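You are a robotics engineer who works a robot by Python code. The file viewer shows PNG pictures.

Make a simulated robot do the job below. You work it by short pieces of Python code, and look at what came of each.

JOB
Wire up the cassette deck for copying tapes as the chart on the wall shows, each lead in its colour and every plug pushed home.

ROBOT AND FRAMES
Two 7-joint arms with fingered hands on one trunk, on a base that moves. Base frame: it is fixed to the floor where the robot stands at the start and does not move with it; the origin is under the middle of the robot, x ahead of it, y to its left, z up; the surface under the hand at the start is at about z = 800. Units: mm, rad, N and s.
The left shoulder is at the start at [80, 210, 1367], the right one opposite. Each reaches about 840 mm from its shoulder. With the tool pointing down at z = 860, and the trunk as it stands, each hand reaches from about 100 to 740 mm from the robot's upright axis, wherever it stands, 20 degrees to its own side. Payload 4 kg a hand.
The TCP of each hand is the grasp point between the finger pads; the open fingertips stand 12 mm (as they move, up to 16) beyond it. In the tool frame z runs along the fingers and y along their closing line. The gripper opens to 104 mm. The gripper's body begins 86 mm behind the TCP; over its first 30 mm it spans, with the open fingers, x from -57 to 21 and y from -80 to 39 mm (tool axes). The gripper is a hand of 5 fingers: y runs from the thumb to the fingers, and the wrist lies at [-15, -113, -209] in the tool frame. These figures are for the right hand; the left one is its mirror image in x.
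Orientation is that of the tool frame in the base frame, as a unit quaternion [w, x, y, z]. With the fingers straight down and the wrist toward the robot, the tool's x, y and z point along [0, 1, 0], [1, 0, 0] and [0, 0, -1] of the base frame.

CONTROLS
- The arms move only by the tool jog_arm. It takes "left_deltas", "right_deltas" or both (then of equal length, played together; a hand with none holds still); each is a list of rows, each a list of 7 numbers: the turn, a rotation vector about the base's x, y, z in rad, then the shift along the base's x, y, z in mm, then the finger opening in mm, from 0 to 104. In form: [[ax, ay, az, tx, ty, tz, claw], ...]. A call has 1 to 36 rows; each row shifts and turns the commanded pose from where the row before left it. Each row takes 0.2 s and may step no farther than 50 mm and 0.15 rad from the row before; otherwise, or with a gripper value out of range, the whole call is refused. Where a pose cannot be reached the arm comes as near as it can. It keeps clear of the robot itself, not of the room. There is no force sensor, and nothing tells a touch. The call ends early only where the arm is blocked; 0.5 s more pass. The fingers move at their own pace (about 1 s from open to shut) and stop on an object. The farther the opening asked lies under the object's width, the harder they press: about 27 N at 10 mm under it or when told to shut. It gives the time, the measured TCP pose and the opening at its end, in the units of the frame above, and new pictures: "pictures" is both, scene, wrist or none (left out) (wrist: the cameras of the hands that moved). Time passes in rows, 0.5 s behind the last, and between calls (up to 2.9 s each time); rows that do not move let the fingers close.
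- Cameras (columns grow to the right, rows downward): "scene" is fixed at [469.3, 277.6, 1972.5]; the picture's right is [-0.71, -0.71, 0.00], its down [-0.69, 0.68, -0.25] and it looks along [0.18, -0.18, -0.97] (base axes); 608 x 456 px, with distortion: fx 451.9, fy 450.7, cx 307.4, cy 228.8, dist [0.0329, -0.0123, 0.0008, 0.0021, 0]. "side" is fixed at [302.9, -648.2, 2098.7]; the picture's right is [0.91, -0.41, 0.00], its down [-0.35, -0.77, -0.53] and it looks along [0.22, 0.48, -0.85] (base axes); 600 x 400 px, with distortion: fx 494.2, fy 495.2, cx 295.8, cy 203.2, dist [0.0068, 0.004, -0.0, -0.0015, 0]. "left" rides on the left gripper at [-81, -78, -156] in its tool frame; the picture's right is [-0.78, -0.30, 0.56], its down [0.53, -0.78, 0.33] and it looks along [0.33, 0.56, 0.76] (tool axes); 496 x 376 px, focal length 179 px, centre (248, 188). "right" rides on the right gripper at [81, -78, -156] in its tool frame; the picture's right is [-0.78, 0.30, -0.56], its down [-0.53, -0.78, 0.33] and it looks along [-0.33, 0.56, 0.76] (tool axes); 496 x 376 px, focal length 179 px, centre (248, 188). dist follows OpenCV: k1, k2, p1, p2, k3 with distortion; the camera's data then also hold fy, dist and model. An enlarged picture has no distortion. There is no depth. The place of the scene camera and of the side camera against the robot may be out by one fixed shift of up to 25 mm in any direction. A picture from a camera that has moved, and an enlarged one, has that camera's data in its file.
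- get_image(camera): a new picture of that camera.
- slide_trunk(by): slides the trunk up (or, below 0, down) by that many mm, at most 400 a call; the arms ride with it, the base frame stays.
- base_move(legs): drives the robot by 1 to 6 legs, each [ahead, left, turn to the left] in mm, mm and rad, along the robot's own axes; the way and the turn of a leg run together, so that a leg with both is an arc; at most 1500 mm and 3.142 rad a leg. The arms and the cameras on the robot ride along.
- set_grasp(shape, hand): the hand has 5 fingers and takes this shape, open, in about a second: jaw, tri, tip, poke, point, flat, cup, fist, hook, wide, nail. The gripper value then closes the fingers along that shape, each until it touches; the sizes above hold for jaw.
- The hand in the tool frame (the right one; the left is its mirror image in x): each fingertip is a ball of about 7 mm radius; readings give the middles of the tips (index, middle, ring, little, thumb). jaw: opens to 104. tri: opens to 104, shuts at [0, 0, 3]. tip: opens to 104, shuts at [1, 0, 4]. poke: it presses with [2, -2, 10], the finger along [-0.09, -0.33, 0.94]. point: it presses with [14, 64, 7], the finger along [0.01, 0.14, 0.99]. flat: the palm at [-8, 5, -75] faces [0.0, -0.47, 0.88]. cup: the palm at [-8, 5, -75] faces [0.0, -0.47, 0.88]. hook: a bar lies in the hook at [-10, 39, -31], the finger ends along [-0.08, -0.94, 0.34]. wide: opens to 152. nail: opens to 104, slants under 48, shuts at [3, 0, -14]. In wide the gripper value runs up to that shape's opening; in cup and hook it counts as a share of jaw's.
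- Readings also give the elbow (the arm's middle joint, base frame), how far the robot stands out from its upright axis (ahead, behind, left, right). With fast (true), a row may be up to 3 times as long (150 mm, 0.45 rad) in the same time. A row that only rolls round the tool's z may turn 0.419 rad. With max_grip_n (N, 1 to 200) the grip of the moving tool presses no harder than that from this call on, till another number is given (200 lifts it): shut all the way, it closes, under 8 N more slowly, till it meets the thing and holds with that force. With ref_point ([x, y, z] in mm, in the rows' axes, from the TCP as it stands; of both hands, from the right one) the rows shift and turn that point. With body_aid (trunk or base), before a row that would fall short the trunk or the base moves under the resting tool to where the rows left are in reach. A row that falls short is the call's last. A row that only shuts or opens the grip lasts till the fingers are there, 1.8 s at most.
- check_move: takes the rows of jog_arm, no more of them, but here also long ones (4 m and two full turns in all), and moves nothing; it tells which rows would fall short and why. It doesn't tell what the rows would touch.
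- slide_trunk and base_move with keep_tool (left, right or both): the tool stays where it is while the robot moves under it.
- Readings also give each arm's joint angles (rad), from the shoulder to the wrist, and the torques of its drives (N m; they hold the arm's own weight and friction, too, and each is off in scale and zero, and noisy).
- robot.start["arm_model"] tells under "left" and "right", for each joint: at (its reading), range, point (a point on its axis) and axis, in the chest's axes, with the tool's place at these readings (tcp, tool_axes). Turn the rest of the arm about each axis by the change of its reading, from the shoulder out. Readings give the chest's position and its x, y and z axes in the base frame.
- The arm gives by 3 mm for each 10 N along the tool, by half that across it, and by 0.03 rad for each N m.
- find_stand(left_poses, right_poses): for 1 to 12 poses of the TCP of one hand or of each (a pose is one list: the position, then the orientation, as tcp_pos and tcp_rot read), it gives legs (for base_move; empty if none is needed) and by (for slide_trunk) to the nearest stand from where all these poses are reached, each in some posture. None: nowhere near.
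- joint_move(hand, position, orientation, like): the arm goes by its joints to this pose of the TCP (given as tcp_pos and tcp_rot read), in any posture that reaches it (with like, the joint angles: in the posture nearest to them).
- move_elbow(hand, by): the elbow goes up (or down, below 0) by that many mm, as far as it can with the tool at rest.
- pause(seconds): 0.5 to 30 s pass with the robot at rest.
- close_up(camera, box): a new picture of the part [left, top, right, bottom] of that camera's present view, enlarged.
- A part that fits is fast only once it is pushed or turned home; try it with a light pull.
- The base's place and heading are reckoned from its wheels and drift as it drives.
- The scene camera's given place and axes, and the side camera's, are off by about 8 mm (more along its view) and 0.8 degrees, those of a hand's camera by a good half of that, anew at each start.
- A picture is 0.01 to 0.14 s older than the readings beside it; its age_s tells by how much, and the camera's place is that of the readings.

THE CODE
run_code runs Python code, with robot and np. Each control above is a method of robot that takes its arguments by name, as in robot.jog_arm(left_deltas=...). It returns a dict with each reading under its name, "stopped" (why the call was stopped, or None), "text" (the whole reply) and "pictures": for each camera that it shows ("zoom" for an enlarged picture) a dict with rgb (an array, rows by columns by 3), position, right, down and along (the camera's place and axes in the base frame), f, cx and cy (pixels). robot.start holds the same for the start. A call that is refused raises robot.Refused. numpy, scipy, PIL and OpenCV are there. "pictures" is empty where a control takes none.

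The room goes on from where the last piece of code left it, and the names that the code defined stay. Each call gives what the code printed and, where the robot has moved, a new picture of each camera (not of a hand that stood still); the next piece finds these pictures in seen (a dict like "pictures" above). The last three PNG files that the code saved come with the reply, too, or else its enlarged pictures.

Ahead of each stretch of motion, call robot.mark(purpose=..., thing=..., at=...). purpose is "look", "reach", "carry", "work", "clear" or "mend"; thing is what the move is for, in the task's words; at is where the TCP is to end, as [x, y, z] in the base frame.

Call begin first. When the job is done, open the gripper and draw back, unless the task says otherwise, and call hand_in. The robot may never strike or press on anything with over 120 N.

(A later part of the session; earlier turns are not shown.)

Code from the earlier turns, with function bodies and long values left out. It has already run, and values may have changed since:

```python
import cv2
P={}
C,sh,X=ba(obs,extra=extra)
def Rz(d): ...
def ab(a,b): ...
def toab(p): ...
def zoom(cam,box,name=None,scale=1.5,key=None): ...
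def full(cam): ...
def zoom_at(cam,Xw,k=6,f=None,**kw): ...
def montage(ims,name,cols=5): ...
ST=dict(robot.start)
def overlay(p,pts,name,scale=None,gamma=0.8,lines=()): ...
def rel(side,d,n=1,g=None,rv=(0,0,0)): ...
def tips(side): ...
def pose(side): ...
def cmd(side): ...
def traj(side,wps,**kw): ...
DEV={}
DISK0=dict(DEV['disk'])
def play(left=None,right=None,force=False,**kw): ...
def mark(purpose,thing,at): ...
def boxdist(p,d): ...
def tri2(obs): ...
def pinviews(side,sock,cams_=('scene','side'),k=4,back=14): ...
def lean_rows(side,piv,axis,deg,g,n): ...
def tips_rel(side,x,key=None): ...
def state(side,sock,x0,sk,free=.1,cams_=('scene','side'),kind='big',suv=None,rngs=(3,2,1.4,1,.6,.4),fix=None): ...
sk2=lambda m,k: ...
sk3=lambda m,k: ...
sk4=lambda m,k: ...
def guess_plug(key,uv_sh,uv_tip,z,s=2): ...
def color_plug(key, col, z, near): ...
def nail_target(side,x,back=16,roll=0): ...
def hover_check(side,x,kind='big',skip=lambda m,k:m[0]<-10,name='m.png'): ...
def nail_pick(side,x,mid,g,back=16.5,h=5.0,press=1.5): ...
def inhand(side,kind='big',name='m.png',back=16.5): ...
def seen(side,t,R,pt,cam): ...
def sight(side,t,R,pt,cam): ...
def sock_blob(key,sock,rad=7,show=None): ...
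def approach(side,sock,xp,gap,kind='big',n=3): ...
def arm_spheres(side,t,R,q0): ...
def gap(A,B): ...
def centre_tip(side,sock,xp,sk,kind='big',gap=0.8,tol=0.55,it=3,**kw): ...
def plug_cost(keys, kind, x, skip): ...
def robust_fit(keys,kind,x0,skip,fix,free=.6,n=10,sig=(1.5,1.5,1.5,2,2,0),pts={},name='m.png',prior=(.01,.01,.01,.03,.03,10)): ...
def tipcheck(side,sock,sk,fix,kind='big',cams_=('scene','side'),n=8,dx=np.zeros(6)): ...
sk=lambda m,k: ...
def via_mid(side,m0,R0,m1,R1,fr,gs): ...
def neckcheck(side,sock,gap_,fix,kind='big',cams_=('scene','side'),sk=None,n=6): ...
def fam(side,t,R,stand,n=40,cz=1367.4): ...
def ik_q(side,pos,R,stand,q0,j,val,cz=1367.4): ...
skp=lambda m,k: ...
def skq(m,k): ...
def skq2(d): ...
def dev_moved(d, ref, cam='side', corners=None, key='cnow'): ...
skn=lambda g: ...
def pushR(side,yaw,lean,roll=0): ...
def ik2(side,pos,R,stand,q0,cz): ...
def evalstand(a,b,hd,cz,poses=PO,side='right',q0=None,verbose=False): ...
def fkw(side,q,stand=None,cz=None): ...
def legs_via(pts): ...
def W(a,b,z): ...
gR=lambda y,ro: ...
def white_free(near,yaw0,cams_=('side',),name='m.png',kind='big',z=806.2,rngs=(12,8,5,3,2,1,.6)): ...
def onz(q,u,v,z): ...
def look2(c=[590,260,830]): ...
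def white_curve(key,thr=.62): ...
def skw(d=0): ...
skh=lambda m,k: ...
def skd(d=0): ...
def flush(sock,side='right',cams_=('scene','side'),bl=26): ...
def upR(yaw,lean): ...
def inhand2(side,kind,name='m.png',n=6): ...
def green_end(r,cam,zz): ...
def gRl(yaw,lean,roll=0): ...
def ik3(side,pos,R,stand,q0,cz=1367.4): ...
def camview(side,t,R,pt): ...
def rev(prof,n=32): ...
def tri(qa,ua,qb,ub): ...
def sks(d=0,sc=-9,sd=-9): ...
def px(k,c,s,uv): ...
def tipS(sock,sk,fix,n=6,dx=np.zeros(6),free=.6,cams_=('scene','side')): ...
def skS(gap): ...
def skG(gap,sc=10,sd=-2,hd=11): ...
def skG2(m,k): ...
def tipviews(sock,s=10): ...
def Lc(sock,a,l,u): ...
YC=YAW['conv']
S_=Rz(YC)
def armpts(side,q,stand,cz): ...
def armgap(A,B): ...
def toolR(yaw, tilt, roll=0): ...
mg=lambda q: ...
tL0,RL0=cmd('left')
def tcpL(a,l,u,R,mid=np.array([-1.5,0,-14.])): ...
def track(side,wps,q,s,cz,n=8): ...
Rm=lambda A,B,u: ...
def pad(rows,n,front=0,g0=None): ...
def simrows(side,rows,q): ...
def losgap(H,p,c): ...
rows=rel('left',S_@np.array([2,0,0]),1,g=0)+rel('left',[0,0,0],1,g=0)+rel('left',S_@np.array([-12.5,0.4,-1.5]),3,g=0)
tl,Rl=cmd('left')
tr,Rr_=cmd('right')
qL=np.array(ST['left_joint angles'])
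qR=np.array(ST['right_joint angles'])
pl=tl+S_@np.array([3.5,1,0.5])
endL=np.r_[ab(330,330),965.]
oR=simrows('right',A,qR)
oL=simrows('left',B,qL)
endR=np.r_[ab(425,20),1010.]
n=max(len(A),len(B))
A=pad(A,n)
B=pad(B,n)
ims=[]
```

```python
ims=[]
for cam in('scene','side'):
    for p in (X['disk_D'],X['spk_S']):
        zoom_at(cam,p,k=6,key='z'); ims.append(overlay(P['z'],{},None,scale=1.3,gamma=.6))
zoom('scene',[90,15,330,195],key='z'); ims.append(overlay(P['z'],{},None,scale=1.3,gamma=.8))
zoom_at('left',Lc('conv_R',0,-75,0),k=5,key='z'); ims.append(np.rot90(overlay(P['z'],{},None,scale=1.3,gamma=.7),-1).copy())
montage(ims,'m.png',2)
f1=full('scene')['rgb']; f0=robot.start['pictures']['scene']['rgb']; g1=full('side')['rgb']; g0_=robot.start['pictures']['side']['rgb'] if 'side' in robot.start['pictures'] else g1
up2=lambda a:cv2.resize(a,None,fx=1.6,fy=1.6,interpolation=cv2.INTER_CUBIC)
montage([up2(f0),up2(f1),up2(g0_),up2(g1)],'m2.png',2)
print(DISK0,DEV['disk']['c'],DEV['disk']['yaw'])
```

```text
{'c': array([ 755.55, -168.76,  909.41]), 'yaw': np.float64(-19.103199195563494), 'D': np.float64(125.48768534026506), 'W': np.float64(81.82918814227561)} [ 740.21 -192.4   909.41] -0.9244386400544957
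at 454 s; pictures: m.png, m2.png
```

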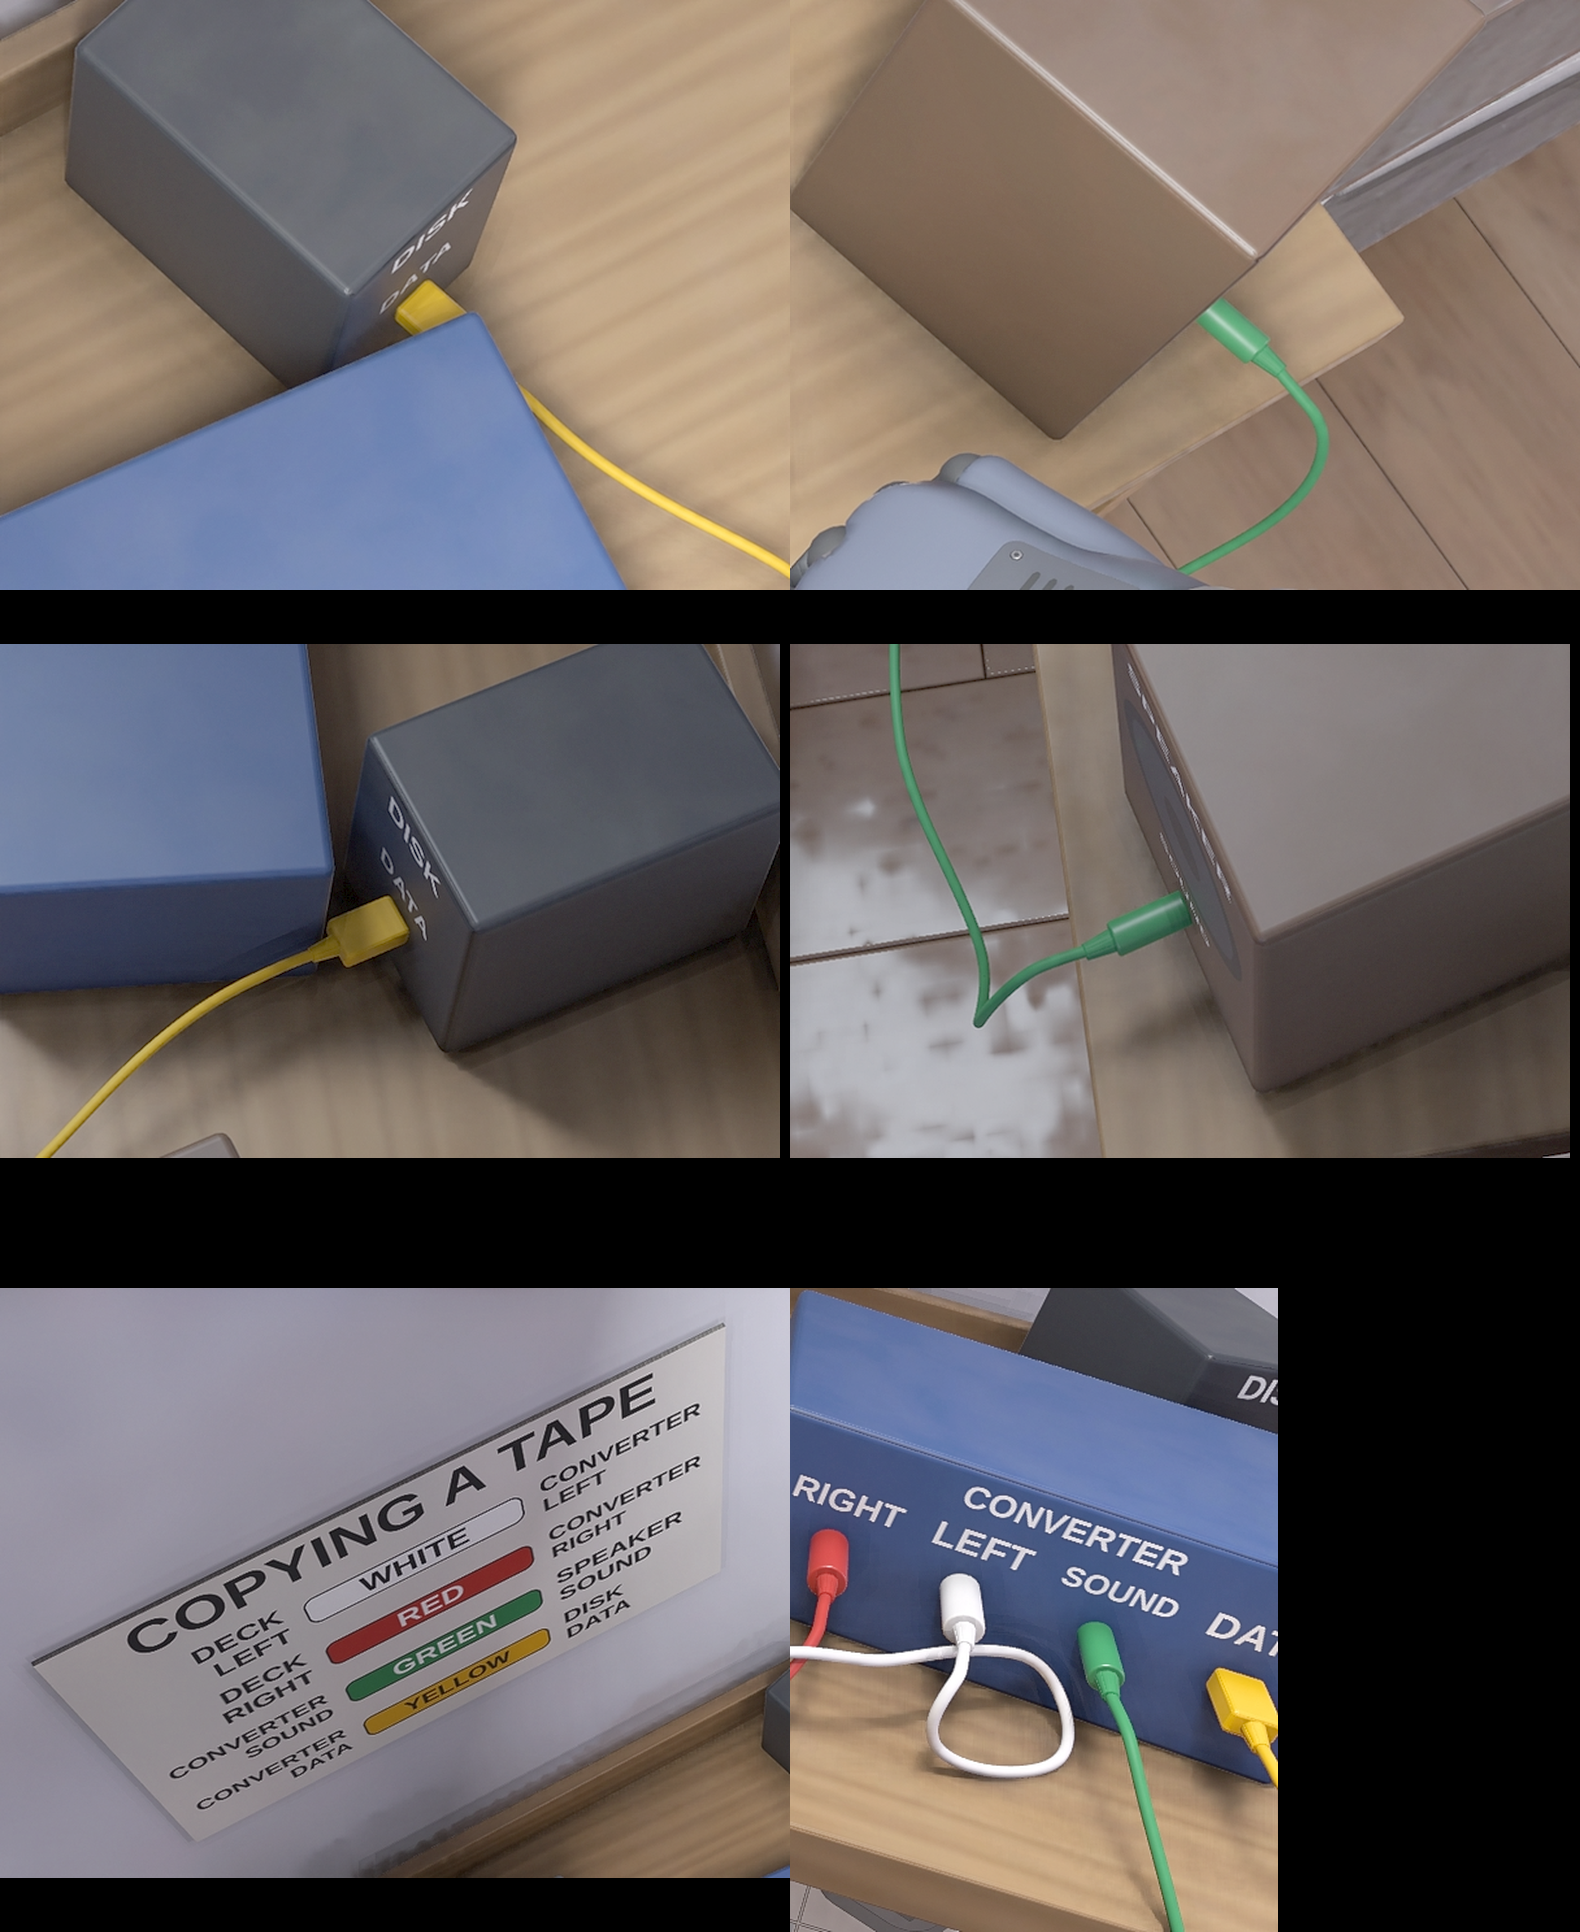

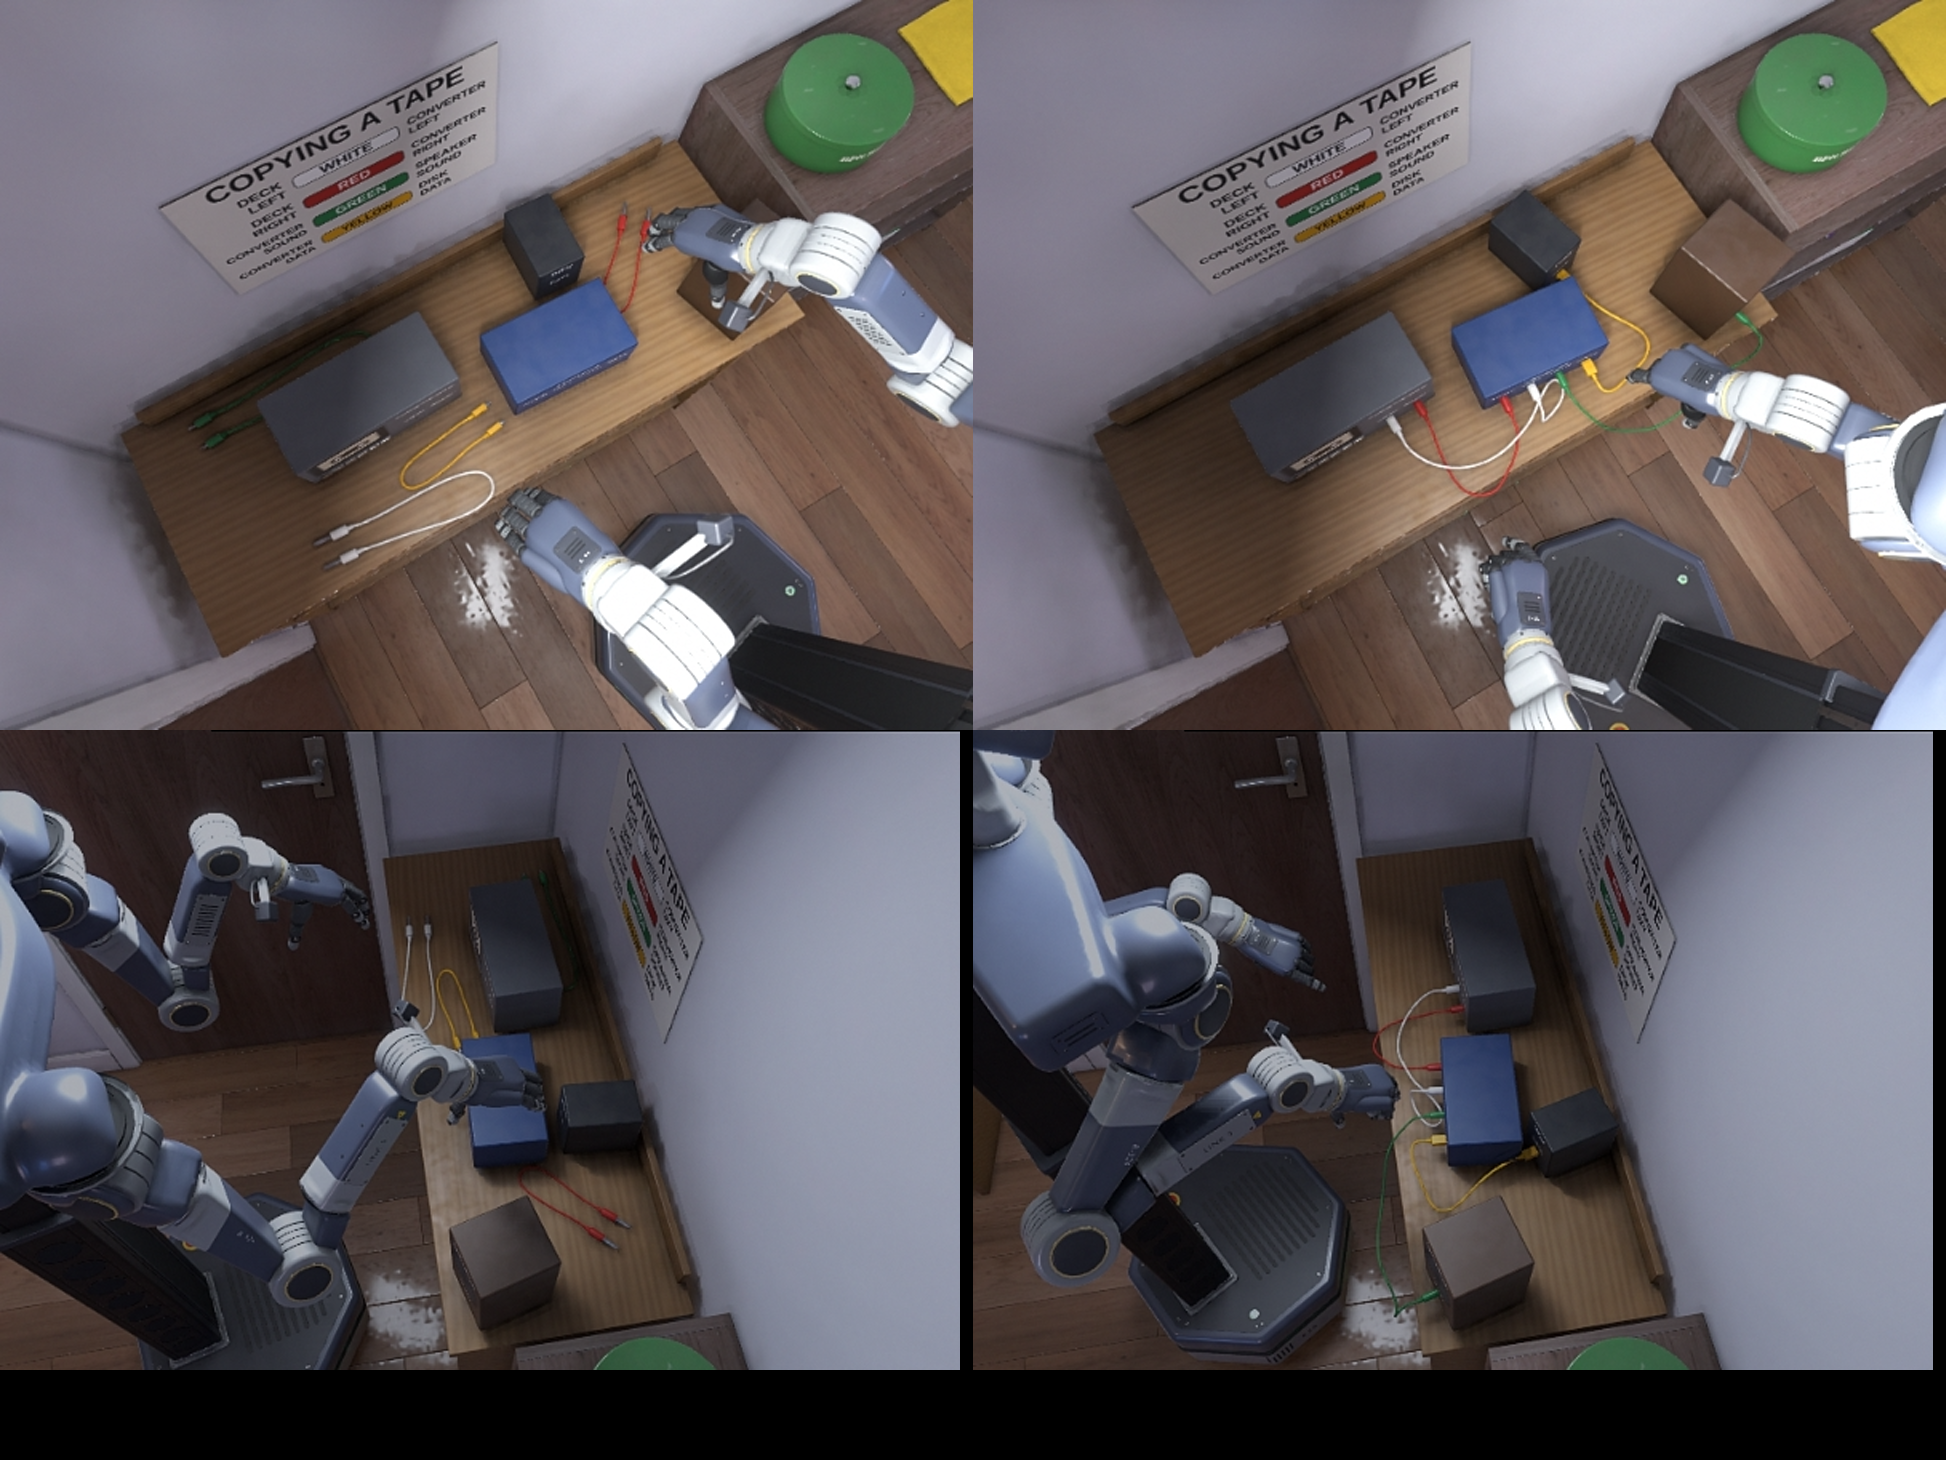

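Request:
hand_in()

```text
Handed in.
```

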